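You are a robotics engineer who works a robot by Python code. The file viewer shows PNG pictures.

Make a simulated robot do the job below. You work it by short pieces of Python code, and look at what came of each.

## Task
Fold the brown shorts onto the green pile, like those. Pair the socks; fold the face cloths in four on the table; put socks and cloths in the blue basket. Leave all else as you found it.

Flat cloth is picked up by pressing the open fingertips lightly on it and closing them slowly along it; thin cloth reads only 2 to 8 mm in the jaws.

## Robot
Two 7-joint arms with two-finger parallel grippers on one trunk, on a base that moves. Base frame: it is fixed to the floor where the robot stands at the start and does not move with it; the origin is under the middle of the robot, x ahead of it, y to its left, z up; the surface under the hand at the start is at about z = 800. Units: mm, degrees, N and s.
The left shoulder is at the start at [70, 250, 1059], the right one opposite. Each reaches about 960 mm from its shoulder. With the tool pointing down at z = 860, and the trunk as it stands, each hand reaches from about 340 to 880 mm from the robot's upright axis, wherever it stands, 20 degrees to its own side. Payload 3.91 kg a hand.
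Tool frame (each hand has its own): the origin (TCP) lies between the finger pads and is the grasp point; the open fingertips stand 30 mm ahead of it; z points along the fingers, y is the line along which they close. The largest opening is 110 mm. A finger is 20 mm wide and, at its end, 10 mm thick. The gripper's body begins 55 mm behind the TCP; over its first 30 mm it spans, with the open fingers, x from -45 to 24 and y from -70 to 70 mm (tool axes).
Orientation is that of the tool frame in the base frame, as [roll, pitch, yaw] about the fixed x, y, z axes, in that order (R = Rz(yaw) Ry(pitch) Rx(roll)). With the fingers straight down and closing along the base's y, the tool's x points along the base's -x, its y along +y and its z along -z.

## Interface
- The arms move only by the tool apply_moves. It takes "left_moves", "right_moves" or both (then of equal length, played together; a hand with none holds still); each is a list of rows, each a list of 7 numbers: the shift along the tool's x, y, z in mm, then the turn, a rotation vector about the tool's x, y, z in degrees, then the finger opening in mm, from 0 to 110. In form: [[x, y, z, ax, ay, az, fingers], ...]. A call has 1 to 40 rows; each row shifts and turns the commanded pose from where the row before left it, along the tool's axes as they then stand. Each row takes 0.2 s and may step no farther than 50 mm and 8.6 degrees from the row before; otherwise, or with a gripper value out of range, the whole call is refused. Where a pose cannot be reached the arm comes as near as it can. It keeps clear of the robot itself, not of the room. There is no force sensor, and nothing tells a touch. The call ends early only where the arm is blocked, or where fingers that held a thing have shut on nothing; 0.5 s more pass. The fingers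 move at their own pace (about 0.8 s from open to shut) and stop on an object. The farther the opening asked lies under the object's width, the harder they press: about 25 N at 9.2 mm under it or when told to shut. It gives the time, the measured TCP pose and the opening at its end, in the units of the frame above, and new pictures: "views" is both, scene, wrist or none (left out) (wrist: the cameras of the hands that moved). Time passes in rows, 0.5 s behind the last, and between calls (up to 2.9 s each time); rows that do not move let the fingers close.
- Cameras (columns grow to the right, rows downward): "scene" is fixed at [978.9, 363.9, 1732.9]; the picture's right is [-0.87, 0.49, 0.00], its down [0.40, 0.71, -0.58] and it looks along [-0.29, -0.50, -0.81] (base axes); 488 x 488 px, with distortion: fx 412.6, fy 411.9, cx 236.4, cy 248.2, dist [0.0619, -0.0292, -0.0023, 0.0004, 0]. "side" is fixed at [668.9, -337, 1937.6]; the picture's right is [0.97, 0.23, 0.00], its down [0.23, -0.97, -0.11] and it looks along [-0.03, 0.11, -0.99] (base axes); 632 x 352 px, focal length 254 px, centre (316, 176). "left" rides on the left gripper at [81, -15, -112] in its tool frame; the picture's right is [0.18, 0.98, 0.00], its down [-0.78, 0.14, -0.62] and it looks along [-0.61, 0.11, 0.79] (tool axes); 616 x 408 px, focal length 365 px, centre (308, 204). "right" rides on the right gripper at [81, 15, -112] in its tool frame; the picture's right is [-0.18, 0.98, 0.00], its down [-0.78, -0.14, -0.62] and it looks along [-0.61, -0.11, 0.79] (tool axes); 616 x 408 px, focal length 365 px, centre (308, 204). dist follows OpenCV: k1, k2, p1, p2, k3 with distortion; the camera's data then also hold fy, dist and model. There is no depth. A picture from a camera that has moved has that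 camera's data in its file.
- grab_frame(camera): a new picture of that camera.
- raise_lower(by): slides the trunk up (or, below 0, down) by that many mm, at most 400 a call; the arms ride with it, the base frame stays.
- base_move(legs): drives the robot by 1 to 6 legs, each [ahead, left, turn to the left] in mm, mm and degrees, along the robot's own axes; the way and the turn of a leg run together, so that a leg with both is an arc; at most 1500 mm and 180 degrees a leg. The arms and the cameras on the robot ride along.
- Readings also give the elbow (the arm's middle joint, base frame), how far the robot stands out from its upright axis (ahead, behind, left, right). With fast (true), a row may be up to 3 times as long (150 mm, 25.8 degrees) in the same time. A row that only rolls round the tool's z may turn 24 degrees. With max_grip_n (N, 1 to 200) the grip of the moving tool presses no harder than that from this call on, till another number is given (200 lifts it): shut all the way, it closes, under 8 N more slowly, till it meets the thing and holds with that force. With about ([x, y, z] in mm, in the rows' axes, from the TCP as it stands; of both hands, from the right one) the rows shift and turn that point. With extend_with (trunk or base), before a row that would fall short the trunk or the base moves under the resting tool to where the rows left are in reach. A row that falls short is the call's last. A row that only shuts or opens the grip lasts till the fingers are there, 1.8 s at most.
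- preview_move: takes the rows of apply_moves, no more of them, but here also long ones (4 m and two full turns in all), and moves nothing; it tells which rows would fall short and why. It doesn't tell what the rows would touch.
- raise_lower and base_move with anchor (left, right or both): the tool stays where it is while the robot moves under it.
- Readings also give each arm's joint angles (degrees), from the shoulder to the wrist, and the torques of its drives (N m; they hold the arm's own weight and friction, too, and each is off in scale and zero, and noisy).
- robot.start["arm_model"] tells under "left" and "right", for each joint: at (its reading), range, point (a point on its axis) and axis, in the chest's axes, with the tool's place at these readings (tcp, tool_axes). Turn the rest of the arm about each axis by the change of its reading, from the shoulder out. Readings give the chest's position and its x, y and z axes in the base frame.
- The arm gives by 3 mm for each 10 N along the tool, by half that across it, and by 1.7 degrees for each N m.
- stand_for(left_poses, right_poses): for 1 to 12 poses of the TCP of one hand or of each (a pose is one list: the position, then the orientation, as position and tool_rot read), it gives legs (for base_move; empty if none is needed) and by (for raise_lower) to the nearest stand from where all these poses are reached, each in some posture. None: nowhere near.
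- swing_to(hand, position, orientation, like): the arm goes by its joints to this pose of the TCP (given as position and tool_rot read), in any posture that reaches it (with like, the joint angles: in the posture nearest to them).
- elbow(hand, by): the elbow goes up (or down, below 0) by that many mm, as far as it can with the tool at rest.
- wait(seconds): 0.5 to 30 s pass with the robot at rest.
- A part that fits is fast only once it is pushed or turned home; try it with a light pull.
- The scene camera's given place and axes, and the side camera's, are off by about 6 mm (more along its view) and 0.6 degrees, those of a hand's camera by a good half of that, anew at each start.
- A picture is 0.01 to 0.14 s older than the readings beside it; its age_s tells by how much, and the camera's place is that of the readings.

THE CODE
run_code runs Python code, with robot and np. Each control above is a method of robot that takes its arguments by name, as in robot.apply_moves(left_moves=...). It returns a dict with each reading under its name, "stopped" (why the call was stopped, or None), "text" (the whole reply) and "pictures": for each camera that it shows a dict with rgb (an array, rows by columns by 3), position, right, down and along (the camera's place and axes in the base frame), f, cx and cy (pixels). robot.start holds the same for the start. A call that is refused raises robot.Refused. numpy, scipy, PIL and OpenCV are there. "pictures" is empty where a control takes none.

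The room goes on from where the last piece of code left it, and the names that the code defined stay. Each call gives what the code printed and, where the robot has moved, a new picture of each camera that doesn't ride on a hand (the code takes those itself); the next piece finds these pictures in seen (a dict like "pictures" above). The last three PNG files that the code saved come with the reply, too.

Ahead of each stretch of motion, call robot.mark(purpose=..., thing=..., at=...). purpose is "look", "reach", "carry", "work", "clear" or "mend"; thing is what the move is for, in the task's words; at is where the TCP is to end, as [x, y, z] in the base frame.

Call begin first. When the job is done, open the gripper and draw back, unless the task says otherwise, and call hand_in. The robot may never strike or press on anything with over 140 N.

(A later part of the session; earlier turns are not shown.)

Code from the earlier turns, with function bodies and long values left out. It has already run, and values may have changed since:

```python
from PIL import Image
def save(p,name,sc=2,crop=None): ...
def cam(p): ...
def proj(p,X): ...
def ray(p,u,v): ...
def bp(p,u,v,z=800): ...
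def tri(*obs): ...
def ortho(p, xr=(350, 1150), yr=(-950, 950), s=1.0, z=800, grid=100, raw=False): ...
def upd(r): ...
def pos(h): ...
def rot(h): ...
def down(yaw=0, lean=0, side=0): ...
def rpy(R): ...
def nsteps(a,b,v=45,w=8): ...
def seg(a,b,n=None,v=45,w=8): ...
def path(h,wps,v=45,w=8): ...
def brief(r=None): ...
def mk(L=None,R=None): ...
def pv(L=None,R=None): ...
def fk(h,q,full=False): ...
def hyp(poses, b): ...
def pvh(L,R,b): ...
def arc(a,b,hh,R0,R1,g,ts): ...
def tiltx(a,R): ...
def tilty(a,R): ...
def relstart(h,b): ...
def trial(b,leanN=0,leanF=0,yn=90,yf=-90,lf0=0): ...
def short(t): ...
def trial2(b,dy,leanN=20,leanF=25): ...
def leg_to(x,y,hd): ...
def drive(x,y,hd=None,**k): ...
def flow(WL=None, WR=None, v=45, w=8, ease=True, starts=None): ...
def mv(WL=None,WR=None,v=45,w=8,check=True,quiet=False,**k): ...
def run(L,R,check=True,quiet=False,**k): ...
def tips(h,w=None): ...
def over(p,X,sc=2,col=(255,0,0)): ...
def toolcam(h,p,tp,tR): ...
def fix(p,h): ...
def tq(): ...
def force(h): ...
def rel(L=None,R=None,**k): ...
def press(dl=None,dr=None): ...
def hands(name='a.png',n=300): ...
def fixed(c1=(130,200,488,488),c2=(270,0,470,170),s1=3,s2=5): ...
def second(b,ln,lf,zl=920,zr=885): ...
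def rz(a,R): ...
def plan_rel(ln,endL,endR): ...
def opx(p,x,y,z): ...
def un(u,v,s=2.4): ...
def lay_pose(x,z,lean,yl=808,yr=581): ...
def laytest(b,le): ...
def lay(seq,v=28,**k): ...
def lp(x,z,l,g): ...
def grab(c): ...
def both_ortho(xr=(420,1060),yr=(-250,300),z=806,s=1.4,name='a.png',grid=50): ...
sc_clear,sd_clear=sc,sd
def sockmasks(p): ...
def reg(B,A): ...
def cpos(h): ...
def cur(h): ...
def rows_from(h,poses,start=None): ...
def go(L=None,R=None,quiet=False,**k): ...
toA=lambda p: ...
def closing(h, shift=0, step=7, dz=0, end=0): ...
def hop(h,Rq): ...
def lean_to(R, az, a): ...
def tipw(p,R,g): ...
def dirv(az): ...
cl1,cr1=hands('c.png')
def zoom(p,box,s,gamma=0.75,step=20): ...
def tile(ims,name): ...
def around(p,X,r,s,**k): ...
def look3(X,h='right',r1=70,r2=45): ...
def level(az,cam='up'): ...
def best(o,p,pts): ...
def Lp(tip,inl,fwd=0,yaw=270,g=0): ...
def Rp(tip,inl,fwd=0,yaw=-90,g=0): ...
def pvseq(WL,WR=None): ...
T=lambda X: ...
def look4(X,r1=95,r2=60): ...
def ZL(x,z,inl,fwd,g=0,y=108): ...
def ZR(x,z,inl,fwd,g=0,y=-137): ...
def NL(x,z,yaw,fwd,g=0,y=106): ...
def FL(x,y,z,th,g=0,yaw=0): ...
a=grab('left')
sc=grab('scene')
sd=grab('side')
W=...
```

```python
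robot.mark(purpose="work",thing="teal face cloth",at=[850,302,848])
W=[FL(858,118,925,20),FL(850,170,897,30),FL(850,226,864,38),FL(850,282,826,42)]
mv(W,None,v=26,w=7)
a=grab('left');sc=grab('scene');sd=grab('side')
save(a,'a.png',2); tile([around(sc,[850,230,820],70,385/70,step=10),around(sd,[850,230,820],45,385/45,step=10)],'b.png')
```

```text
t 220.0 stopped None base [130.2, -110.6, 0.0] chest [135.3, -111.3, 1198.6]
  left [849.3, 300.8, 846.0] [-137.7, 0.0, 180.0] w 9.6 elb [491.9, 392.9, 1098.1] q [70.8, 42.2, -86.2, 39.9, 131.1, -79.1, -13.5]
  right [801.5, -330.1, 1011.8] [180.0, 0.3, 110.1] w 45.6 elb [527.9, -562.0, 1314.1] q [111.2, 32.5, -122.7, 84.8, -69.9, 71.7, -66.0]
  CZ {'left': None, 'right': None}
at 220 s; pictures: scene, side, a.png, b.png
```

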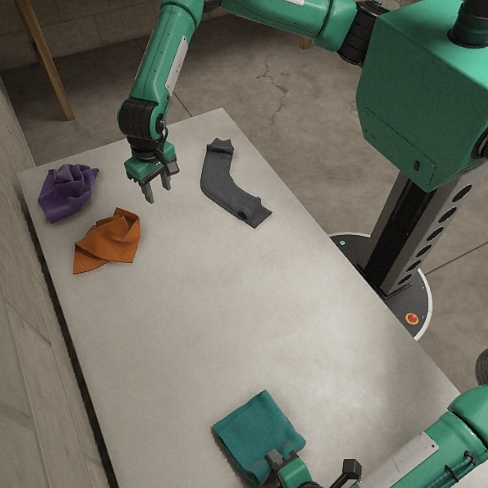

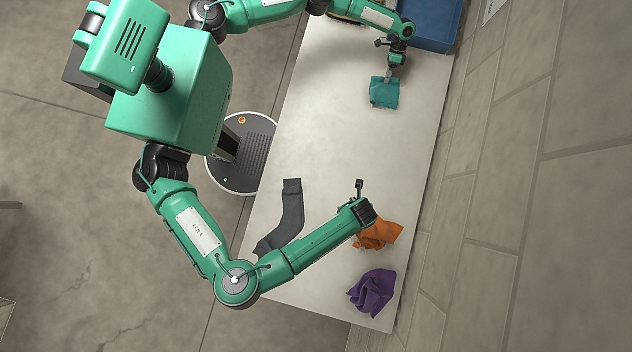

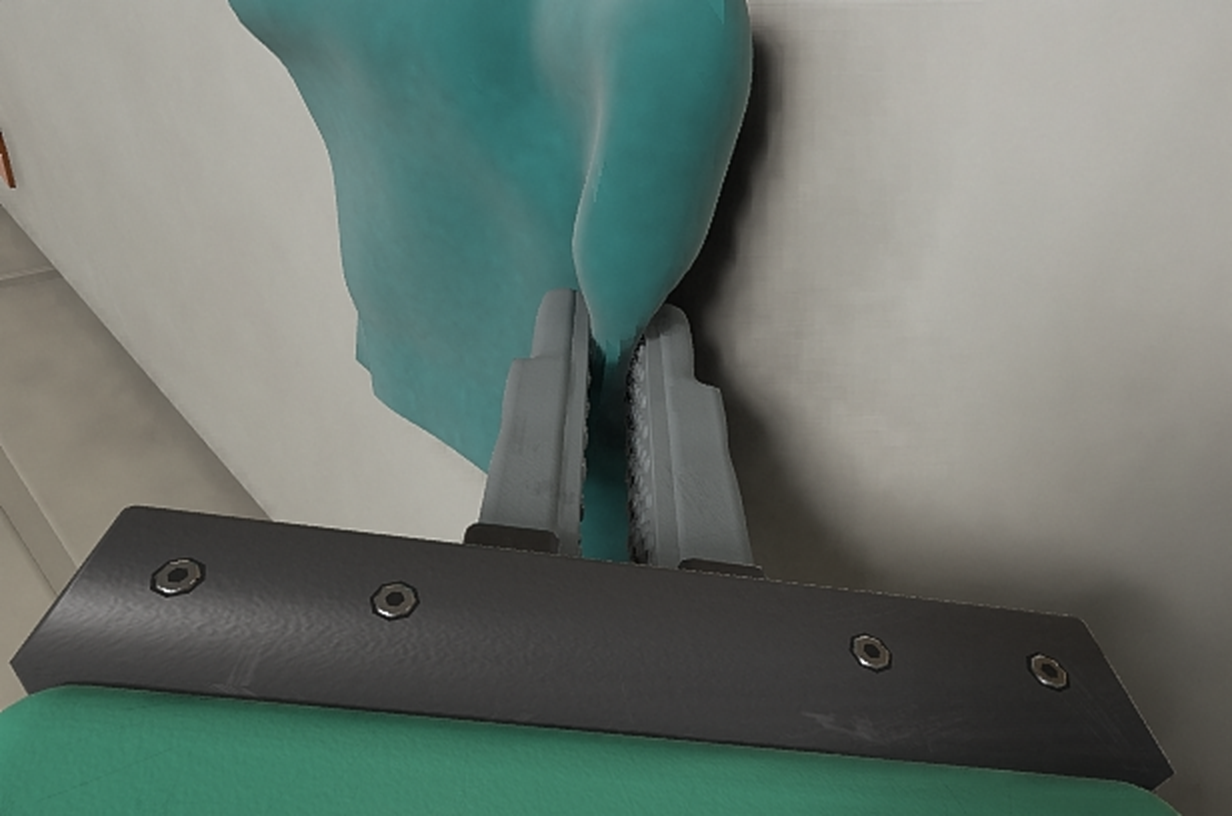

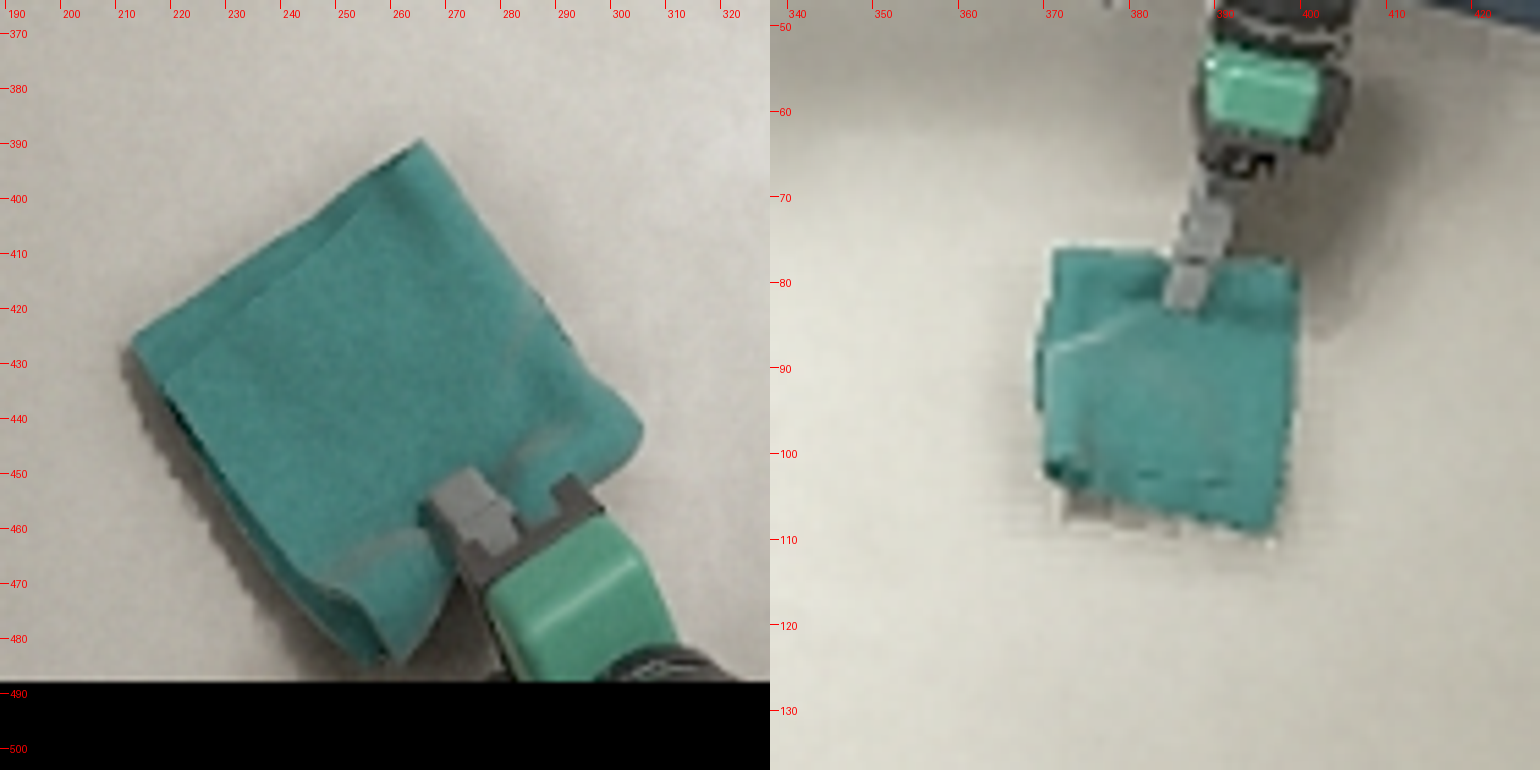

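```python
am=robot.start['arm_model']
for h in ('left','right'):
    j=am[h]['joints'] if isinstance(am[h],dict) and 'joints' in am[h] else am[h]
    print(h,[x['range'] for x in j] if isinstance(j,list) else j.keys())
save(cl1,'a.png',2); save(cr1,'b.png',2)
b=grab('right'); save(b,'c.png',2)
```

```text
left dict_keys(['at', 'range', 'point', 'axis', 'slides', 'tcp', 'tool_axes'])
right dict_keys(['at', 'range', 'point', 'axis', 'slides', 'tcp', 'tool_axes'])
at 220 s; pictures: a.png, b.png, c.png
```

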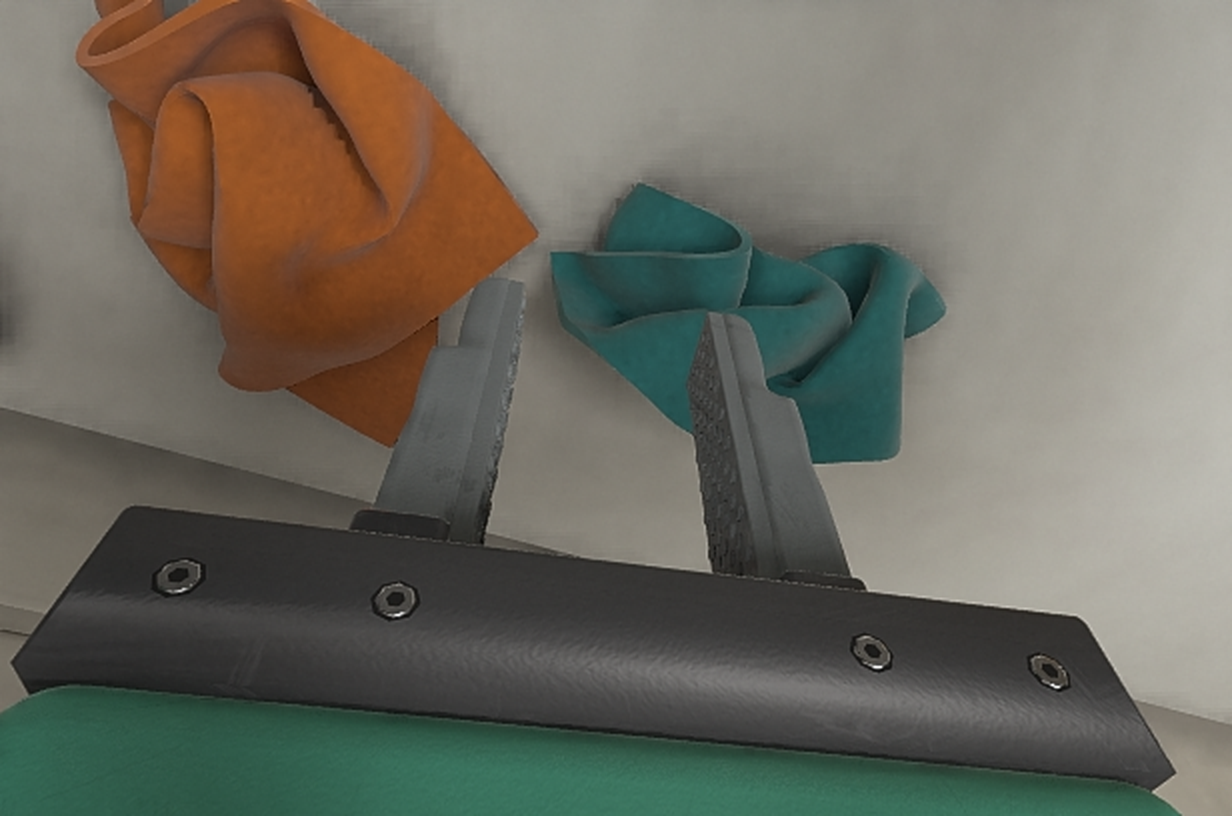

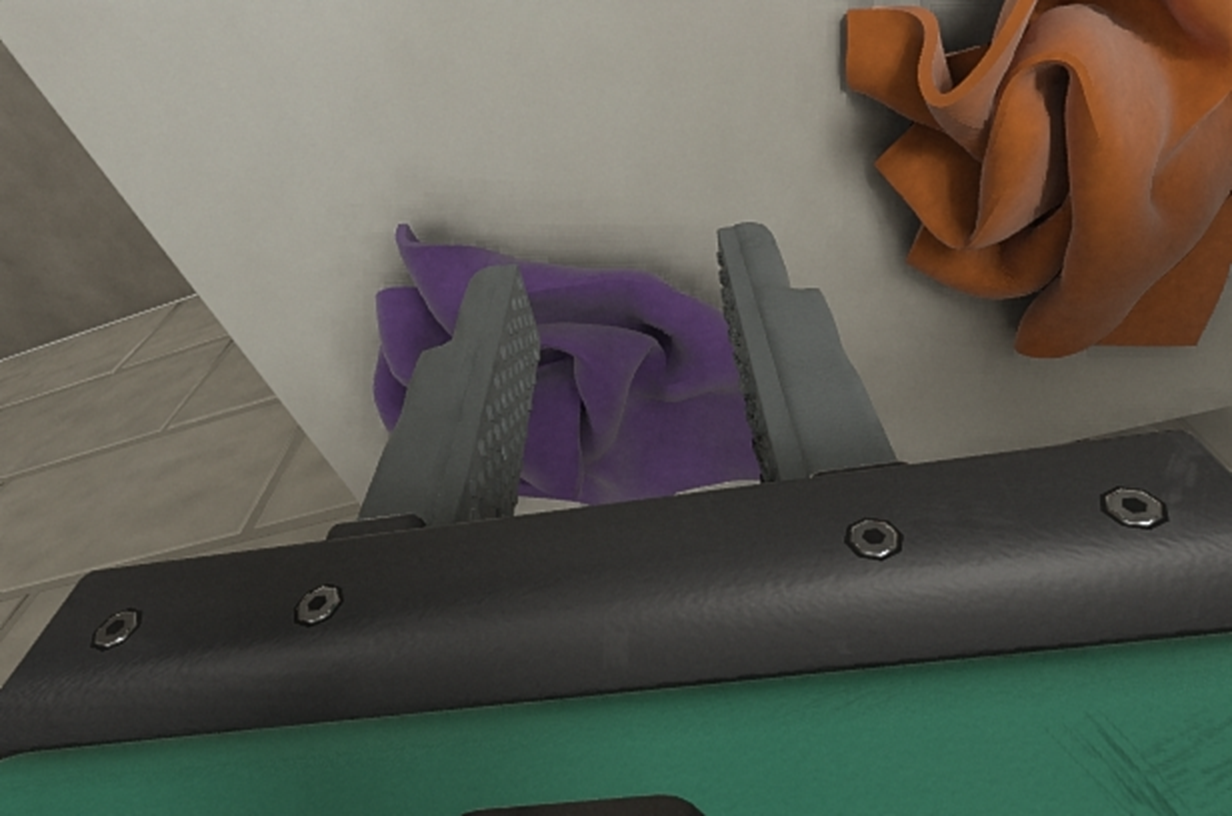

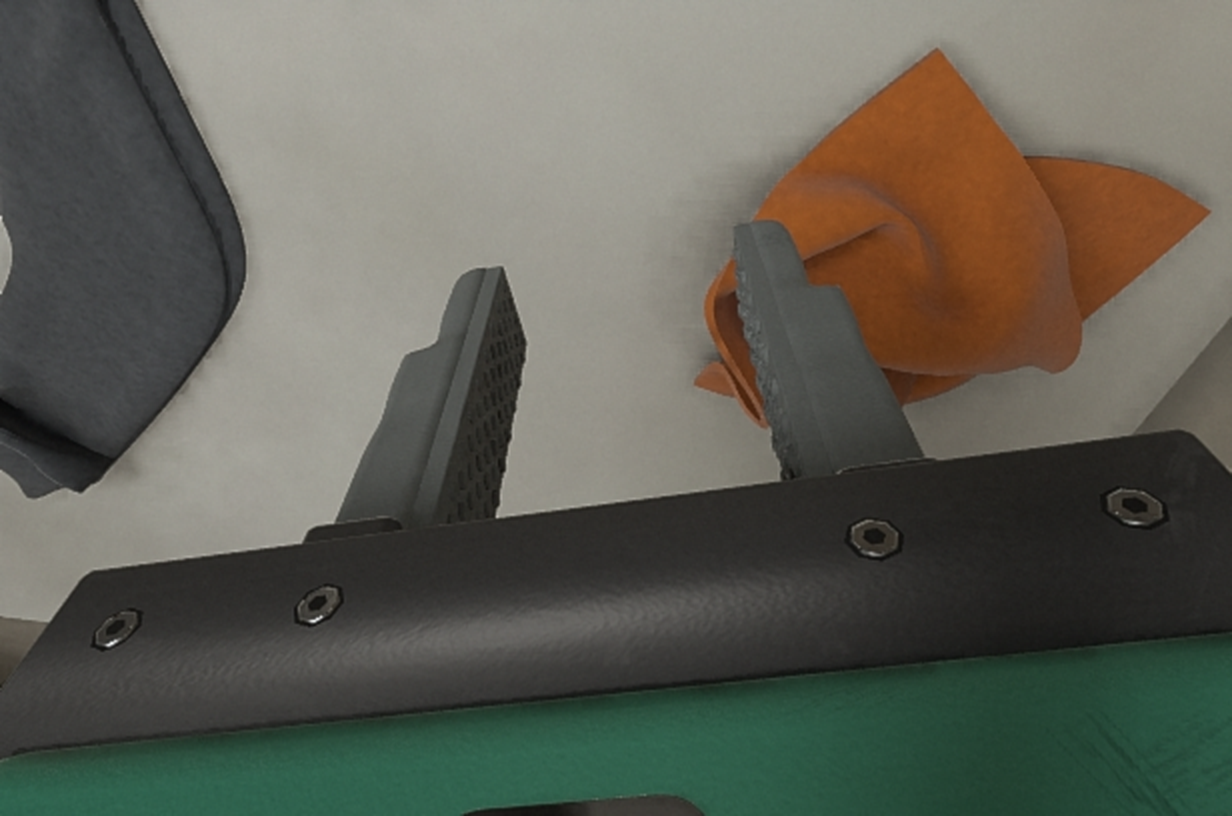

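```python
print(am['left']['range']); print(am['right']['range'])
def TW(x,y,z,yaw,fwd,g=0,inl=0): return tipw([x,y,z],tilty(fwd,tiltx(inl,down(yaw))),g)
f_=lambda W:[(np.array(p,float),R,g) for p,R,g in W]
for cz in (1198,1300):
  for bk in (-25,-40,-55):
    WL=[TW(800,-100,1000,-30,0),TW(925,-325,860,-90,0),TW(925,-325,806,-90,0),TW(800,-200,1000,-60,bk/2),TW(700,-190,1115,-45,bk),TW(780,-190,1030,-45,bk),TW(860,-190,950,-45,bk),TW(735,-190,817,-45,0)]
    WR=[TW(860,-470,950,-110,0),TW(875,-465,860,-135,0),TW(875,-465,806,-135,0),TW(800,-440,1000,-135,bk/2),TW(700,-435,1115,-135,bk),TW(780,-435,1030,-135,bk),TW(860,-435,950,-135,bk),TW(735,-435,817,-135,0)]
    print(cz,bk,'L',short(pvh(f_(WL),None,(235,-340,0,cz))['text']))
    print(cz,bk,'R',short(pvh(None,f_(WR),(235,-340,0,cz))['text']))
```

```text
[[-66.0, 170.0], [-23.0, 147.0], [-147.0, 147.0], [2.0, 144.0], [-164.0, 164.0], [-115.0, 115.0], [-172.0, 172.0]]
[[-66.0, 170.0], [-23.0, 147.0], [-147.0, 147.0], [2.0, 144.0], [-164.0, 164.0], [-115.0, 115.0], [-172.0, 172.0]]
1198 -25 L every row is in reach
1198 -25 R every row is in reach
1198 -40 L every row is in reach
1198 -40 R every row is in reach
1198 -55 L left : row 7 (row 7: joint 3, 6 at its end ; short by 20.0 mm and 0.0 degrees; another posture of the arm reac
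1198 -55 R right : row 7 (row 7: joint 3, 6 at its end ; short by 29.0 mm and 0.0 degrees; another posture of the arm rea
1300 -25 L every row is in reach
1300 -25 R every row is in reach
1300 -40 L every row is in reach
1300 -40 R every row is in reach
1300 -55 L left : row 7 (row 7: joint 3, 6 at its end ; short by 18.0 mm and 0.0 degrees; another posture of the arm reac
1300 -55 R right : row 7 (row 7: joint 3, 6 at its end ; short by 27.0 mm and 0.0 degrees; another posture of the arm rea
at 220 s; pictures: scene, side
```

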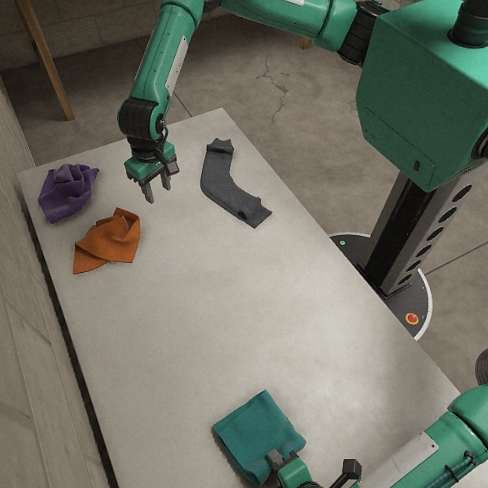

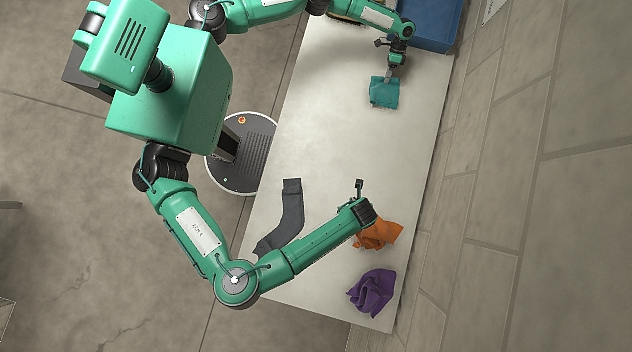

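```python
robot.mark(purpose="clear",thing="teal face cloth",at=[810,0,990])
L1,_=flow([FL(850,284,826,42,30)],None,v=0.7,ease=False)
L2,_=flow([FL(848,318,843,40,32),FL(840,305,910,25,40),([815,10,985],down(-65),55)],None,v=45,w=8,starts={'left':L1[-1]})
print(len(L1),len(L2))
run(L1+L2,None)
sd=grab('side');sc=grab('scene')
tile([around(sc,[850,230,820],70,385/70,step=10),around(sd,[850,230,820],45,385/45,step=10)],'b.png')
```

```text
6 13
t 224.9 stopped None base [130.2, -110.7, 0.0] chest [135.8, -112.5, 1198.9]
  left [815.4, 9.4, 986.9] [-179.8, 0.0, 115.3] w 56.1 elb [569.8, 287.8, 1228.0] q [95.1, 24.6, -101.1, 77.8, 96.4, -82.1, -12.5]
  right [801.7, -331.1, 1011.6] [179.9, 0.3, 110.1] w 45.6 elb [527.9, -562.0, 1314.1] q [111.1, 32.5, -122.7, 84.8, -69.9, 71.7, -66.0]
  CZ {'left': None, 'right': None}
at 225 s; pictures: scene, side, b.png
```

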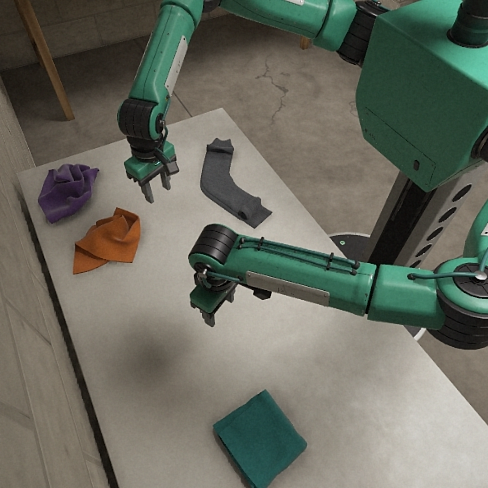

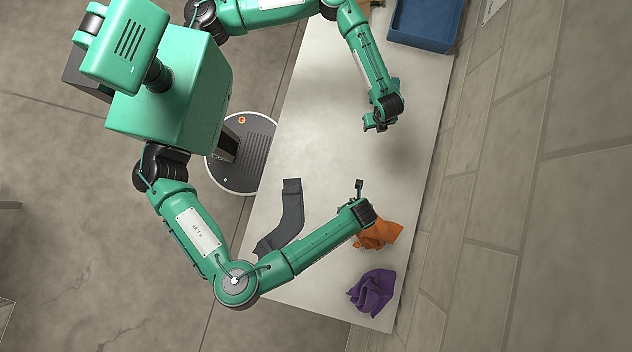

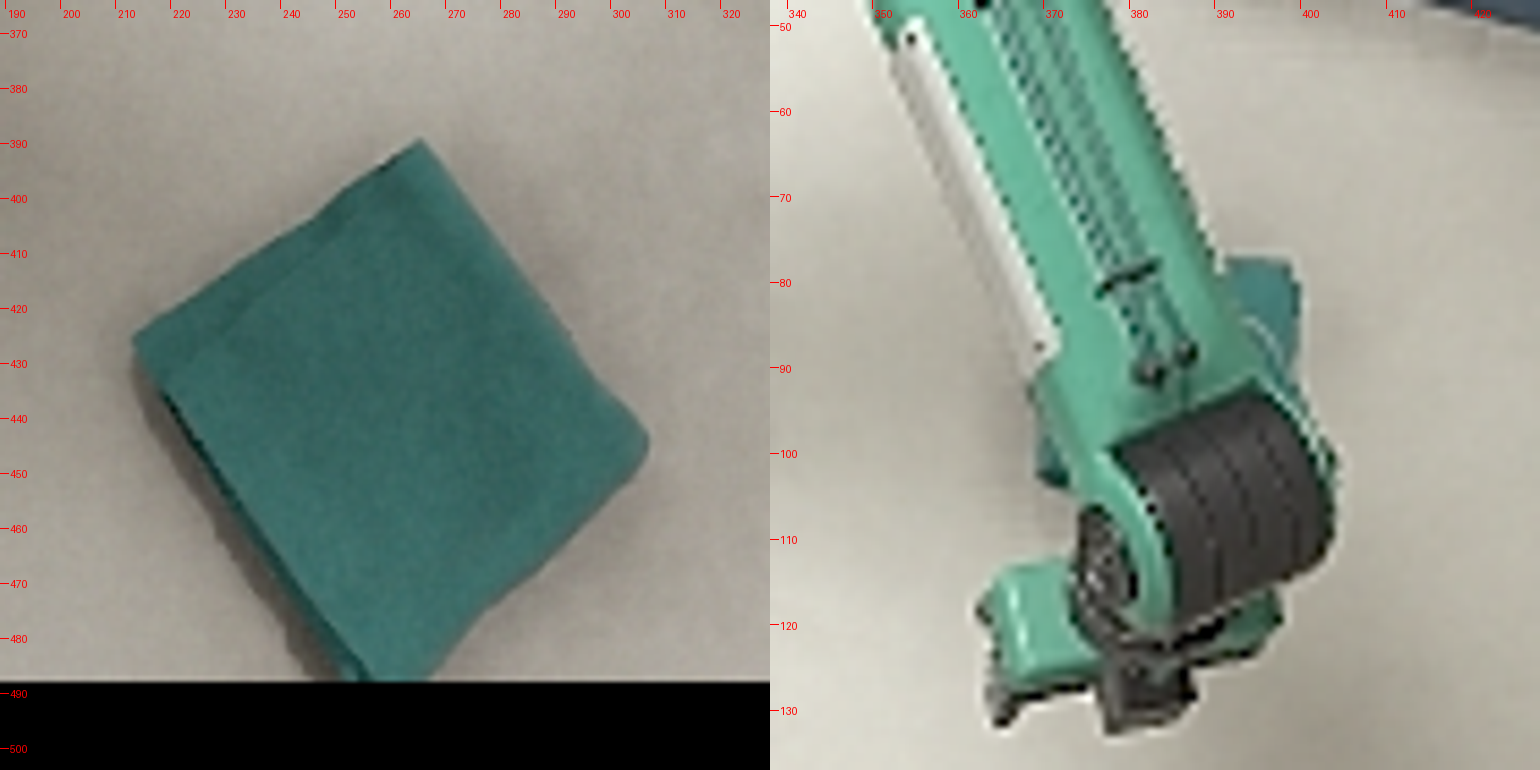

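```python
robot.mark(purpose="reach",thing="orange face cloth",at=[905,-560,1010])
drive(235,-340,0)
ol2=grab('left'); or2=grab('right')
save(ol2,'a.png',2); save(or2,'b.png',2)
```

```text
t 227.3 stopped None base [234.2, -331.1, 0.4] chest [241.4, -334.1, 1199.1]
  left [921.0, -210.2, 986.4] [-179.8, 0.0, 115.4] w 56.1 elb [675.0, 67.3, 1228.0] q [95.0, 24.6, -101.1, 77.8, 96.4, -82.1, -12.5]
  right [907.9, -551.0, 1011.6] [179.9, 0.3, 110.3] w 45.6 elb [635.0, -782.9, 1313.7] q [111.1, 32.5, -122.7, 84.8, -69.9, 71.7, -66.0]
at 227 s; pictures: scene, side, a.png, b.png
```

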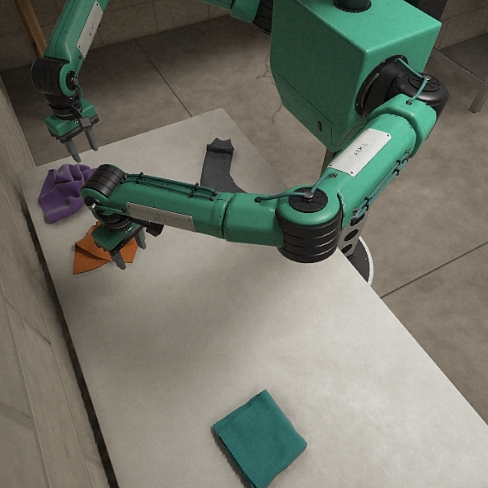

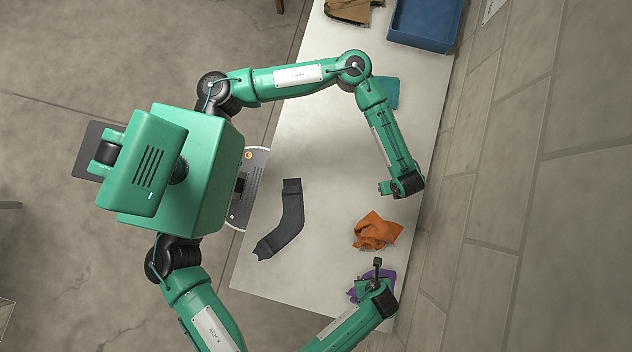

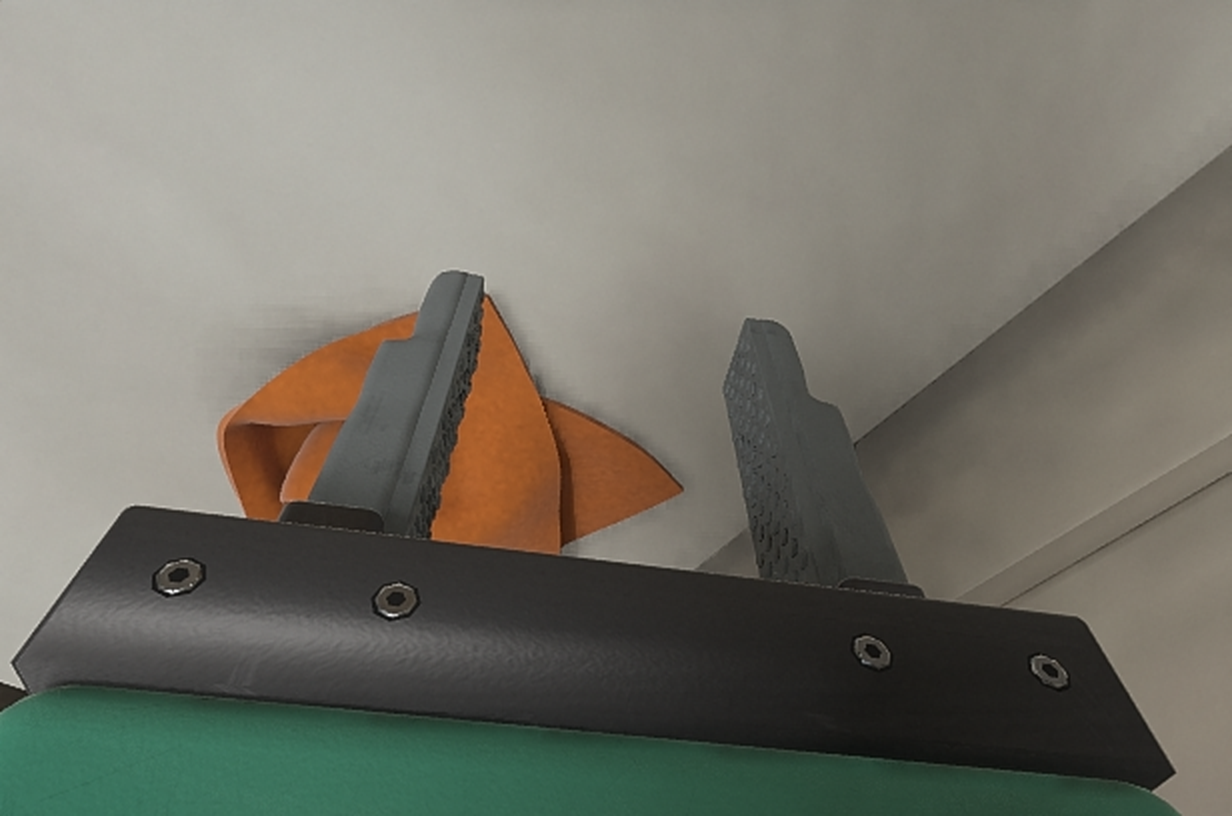

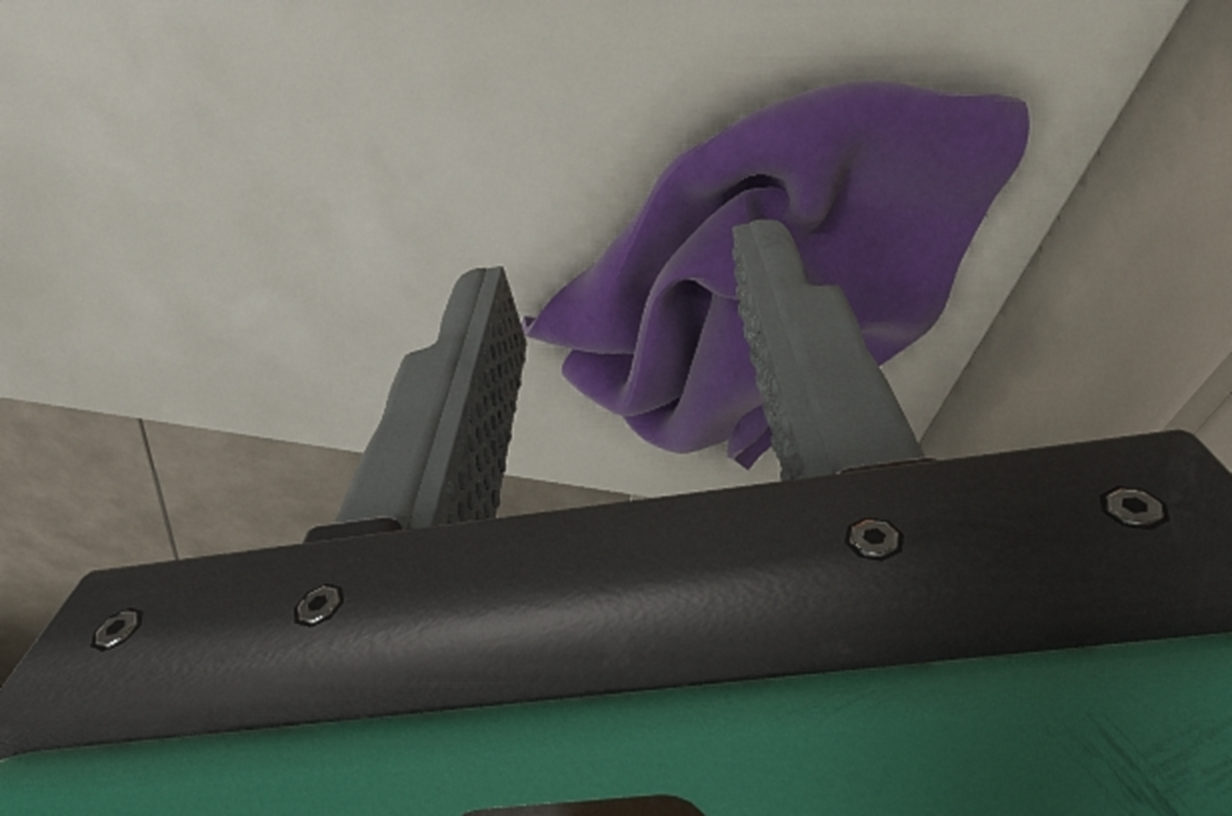

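```python
robot.mark(purpose="reach",thing="orange face cloth",at=[872,-470,910])
mv(None,[([872,-472,910],down(-105),55)],v=40)
or3=grab('right'); sd=grab('side'); sc=grab('scene')
zoom(or3,(100,0,520,280),3.2).save('a.png')
zoom(cr1,(400,0,616,200),4).save('b.png')
around(sc_clear,[880,-450,820],25,18,step=5).save('c.png')
```

```text
t 229.0 stopped None base [234.1, -331.0, 0.4] chest [241.4, -333.8, 1198.9]
  left [921.0, -209.8, 986.8] [-179.8, 0.0, 115.4] w 56.1 elb [673.9, 67.2, 1228.1] q [95.1, 24.6, -101.1, 77.8, 96.4, -82.2, -12.5]
  right [872.0, -471.9, 910.2] [-179.9, -0.1, 75.0] w 54.6 elb [670.1, -736.0, 1273.9] q [103.5, 25.0, -125.0, 88.7, -75.6, 61.6, -18.3]
  CZ {'left': None, 'right': None}
at 229 s; pictures: scene, side, a.png, b.png, c.png
```

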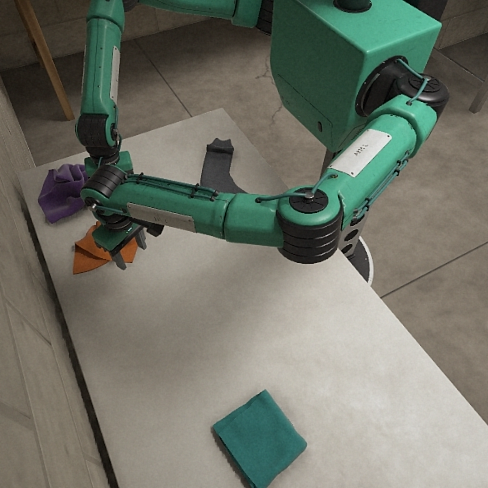

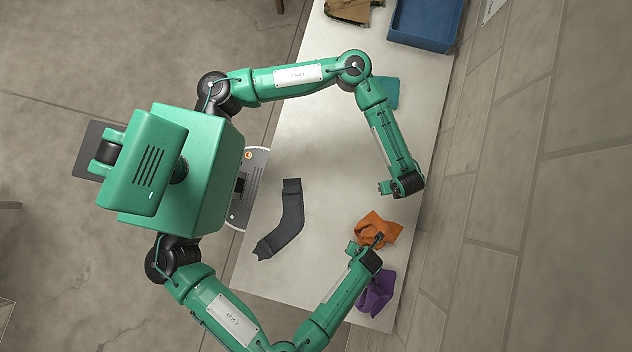

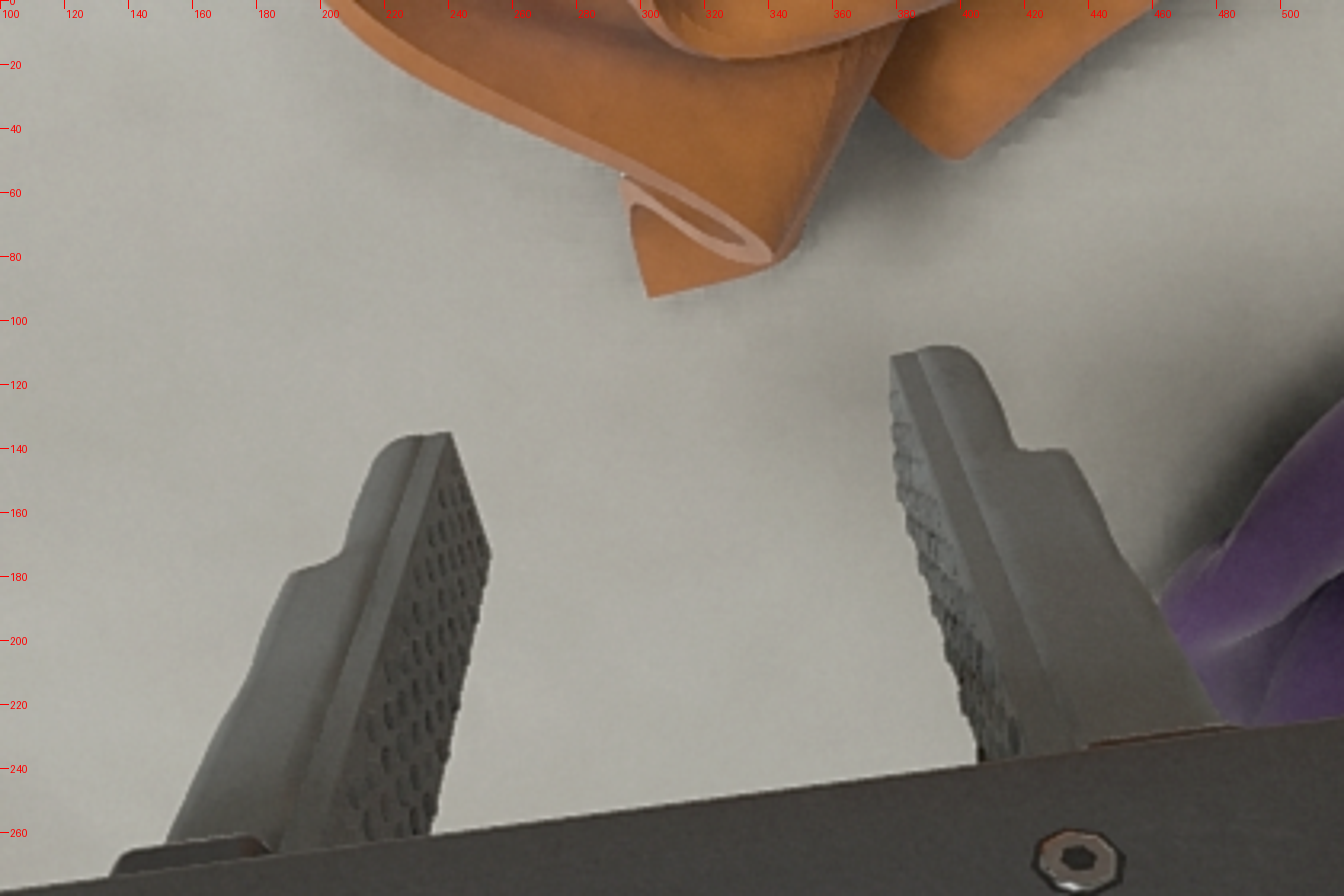

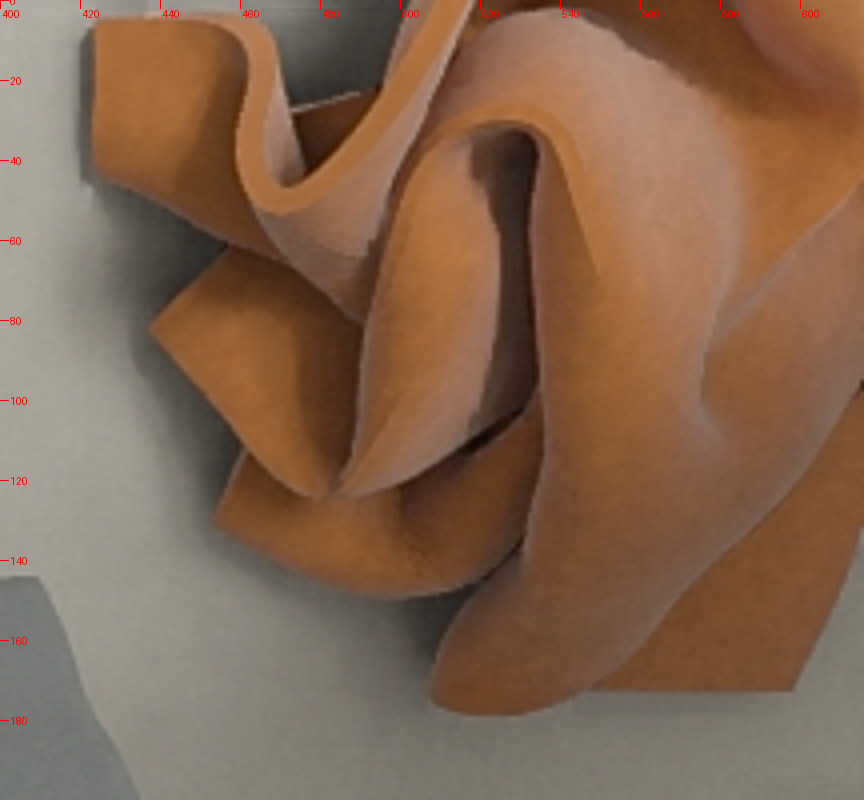

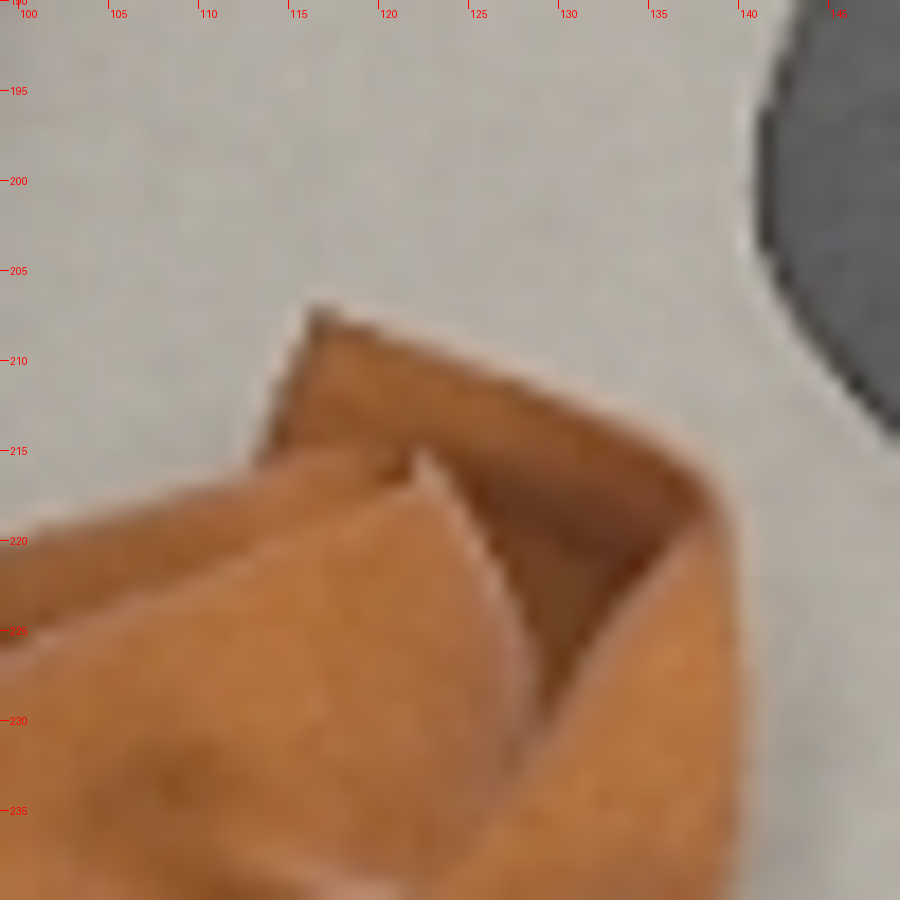

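```python
print('C3',tri((or3,302.5,92.5),(cr1,423.5,5.5),(b,347.5,192)))
print('bend1',tri((or3,295,58),(cr1,463,7),(b,358,182)))
print('loop',tri((or3,340,81),(cr1,470,51),(sc_clear,116.5,207.5)))
print('low hem',bp(cr1,423.5,43,806), proj(or3,bp(cr1,423.5,43,806)))
print('low hem2',bp(cr1,457,61,806),bp(cr1,470,65,806))
print('C4',tri((or3,398,49),(cr1,437,82)))
print('C1',tri((b,469,24),(cl1,269,118),(ol2,244,147)))
print('C1 hems',bp(b,400,82,807),bp(b,513,78,809))
print('C2',tri((b,605,105),(ol2,342,245),(cr1,598,173)))
tile([zoom(b,(330,130,420,230),8)],'a.png')
Image.fromarray(np.hstack([ortho(or3,(830,950),(-520,-400),6,815,20),ortho(cr1,(830,950),(-520,-400),6,815,20)])).save('b.png')
```

```text
C3 (array([ 866.17236274, -474.20247288,  810.35497668]), [0.4, 0.8, 1.1])
bend1 (array([ 872.27084101, -451.69607043,  823.02001825]), [0.3, 0.5, 0.8])
loop (array([ 891.84329622, -459.84016208,  853.60849228]), [2.1, 0.9, 1.6])
low hem [ 892.79906652 -478.0272561   806.        ] [[347.57082742  75.90992467]]
low hem2 [ 916.09884205 -455.09413221  806.        ] [ 923.06260373 -445.59225603  806.        ]
C4 (array([ 923.23429307, -474.0528381 ,  814.09310102]), [0.7, 0.7])
C1 (array([ 918.10939384, -303.1772273 ,  811.18272975]), [5.1, 3.4, 3.7])
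C1 hems [ 885.81927692 -354.42977154  807.        ] [ 979.40898606 -334.96011758  809.        ]
C2 (array([1063.06463072, -343.02613975,  815.83024935]), [3.3, 5.6, 2.9])
at 229 s; pictures: a.png, b.png
```

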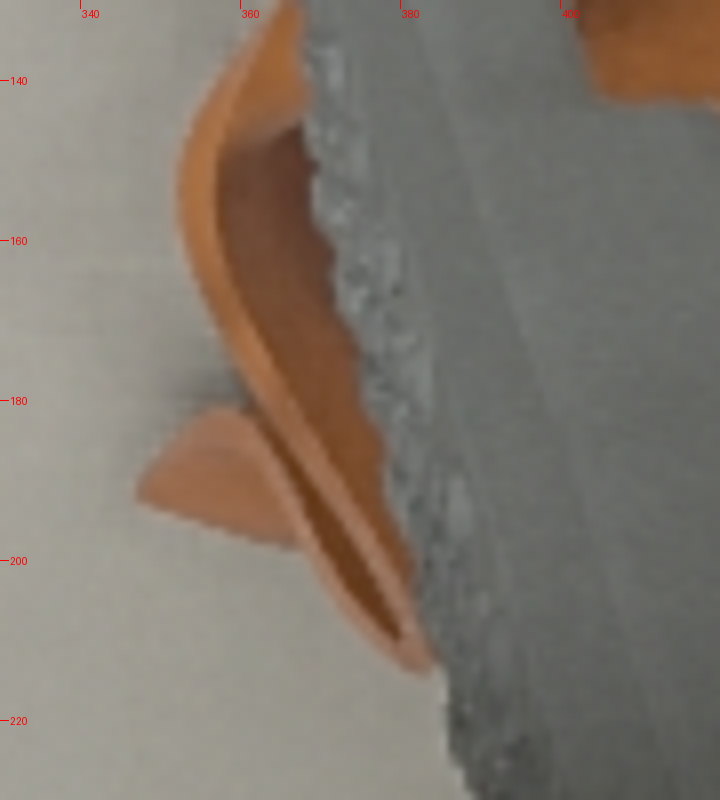

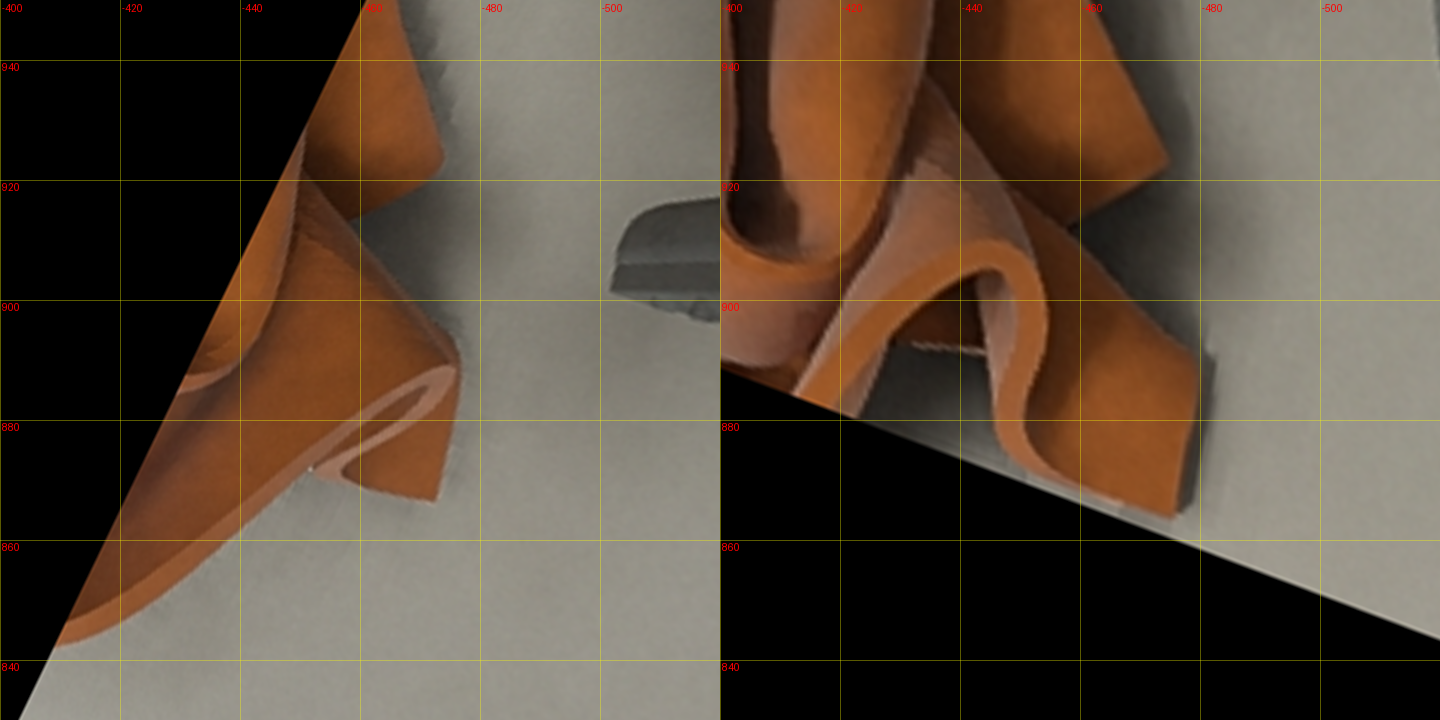

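```python
P3=np.array([866.2,-474.2])+13*np.array([np.cos(np.radians(34)),np.sin(np.radians(34))])
robot.mark(purpose="reach",thing="orange face cloth",at=[*P3,834])
mv(None,[([P3[0]-4,P3[1]-3,885],down(-143),50),([*P3,850],down(-146),48),([*P3,833.5],down(-146),48)],v=25)
r4=grab('right')
run(None,closing('right'))
r5=grab('right')
tile([zoom(r4,(180,0,440,220),3),zoom(r5,(180,0,440,220),3)],'a.png')
```

```text
t 231.6 stopped None base [234.1, -331.0, 0.4] chest [241.4, -333.8, 1199.1]
  left [920.9, -209.6, 986.5] [-179.8, 0.0, 115.5] w 56.1 elb [673.9, 67.2, 1228.1] q [95.0, 24.6, -101.1, 77.8, 96.4, -82.1, -12.5]
  right [876.4, -468.1, 833.2] [180.0, 0.1, 34.1] w 48.6 elb [684.0, -717.1, 1226.0] q [95.8, 22.1, -126.5, 83.4, -79.4, 56.9, 22.6]
  CZ {'left': None, 'right': None}
t 239.4 stopped None base [234.1, -331.0, 0.4] chest [241.5, -333.8, 1199.1]
  left [920.9, -209.7, 986.4] [-179.8, 0.0, 115.5] w 56.1 elb [673.9, 67.2, 1228.1] q [95.0, 24.6, -101.1, 77.8, 96.4, -82.1, -12.5]
  right [876.3, -467.8, 833.2] [179.6, 0.1, 34.2] w 5.8 elb [683.8, -715.8, 1225.9] q [95.9, 21.9, -126.6, 83.5, -79.8, 56.9, 23.0]
  CZ {'left': None, 'right': None}
at 239 s; pictures: scene, side, a.png
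```

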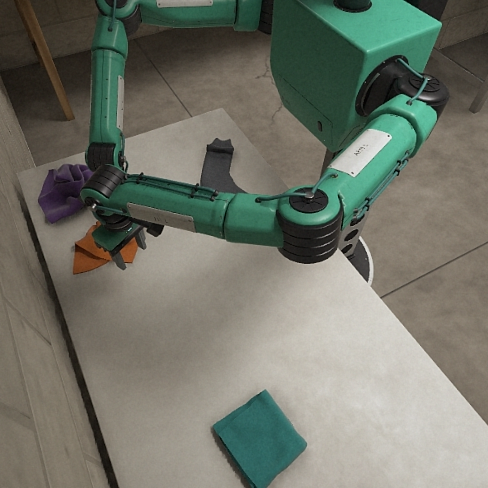

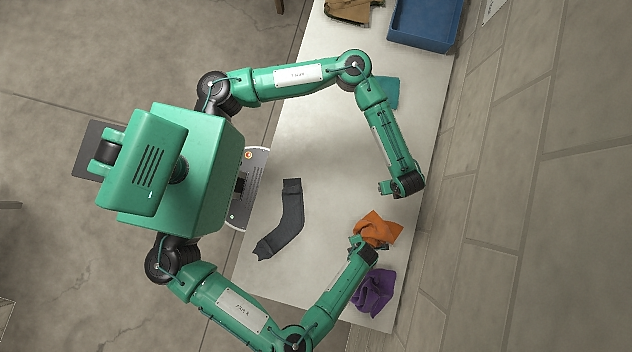

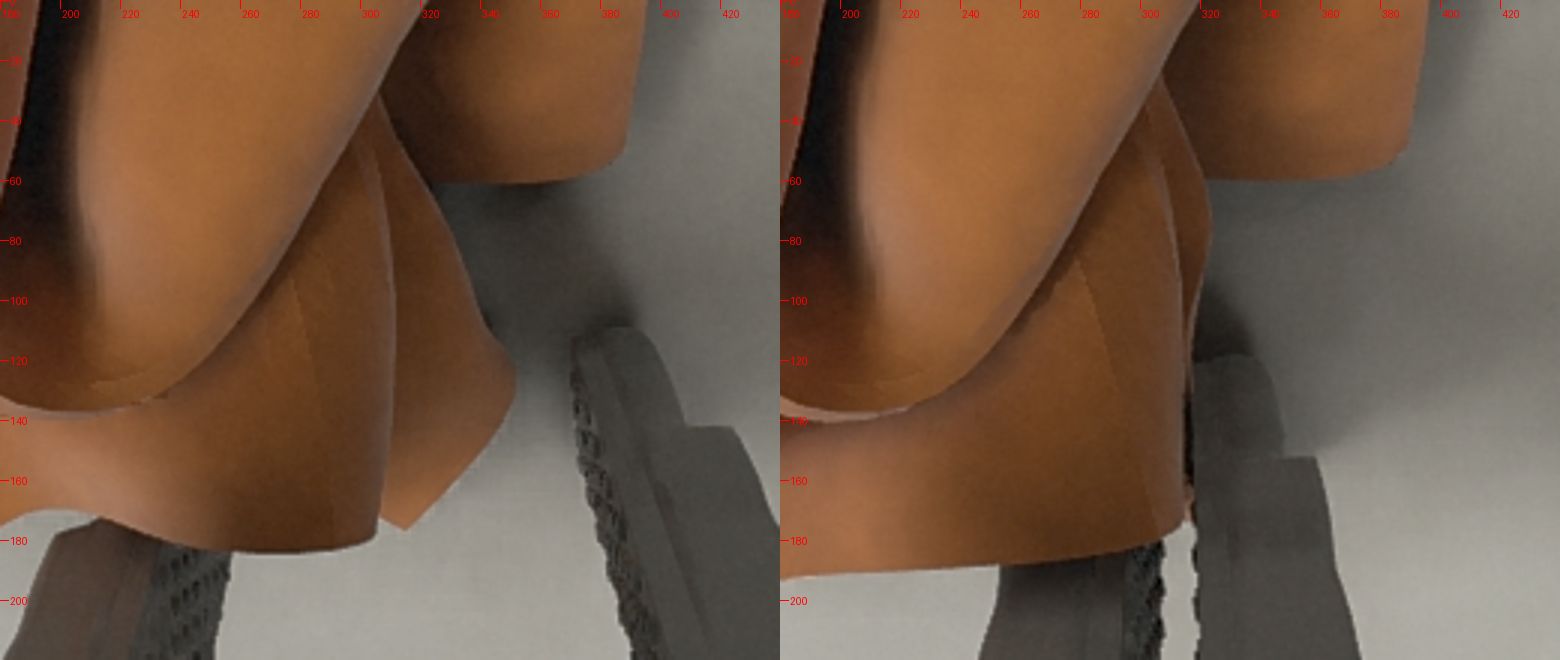

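```python
robot.mark(purpose="reach",thing="orange face cloth",at=[923,-320,890])
mv([([922,-260,950],down(-72),55),([923,-318,893],down(-75),55)],[([866,-490,858],down(-146),0),([850,-535,868],down(-146),0)],v=25)
l4=grab('left'); r6=grab('right')
tile([zoom(l4,(130,0,490,260),2.1),zoom(r6,(130,0,490,260),2.1)],'a.png')
Image.fromarray(ortho(l4,(840,1020),(-420,-240),4,809,20)).save('b.png')
```

```text
t 241.3 stopped None base [234.1, -331.0, 0.4] chest [241.6, -334.5, 1196.2]
  left [923.0, -317.9, 892.3] [179.9, 0.1, 105.0] w 56.1 elb [700.1, -29.1, 1172.1] q [87.0, 10.3, -103.0, 66.7, 92.4, -76.2, -18.8]
  right [850.1, -535.7, 867.9] [-179.8, 0.0, 33.7] w 5.8 elb [647.0, -791.2, 1242.0] q [99.6, 33.8, -125.0, 93.5, -82.8, 60.1, 21.9]
  CZ {'left': None, 'right': None}
at 241 s; pictures: scene, side, a.png, b.png
```

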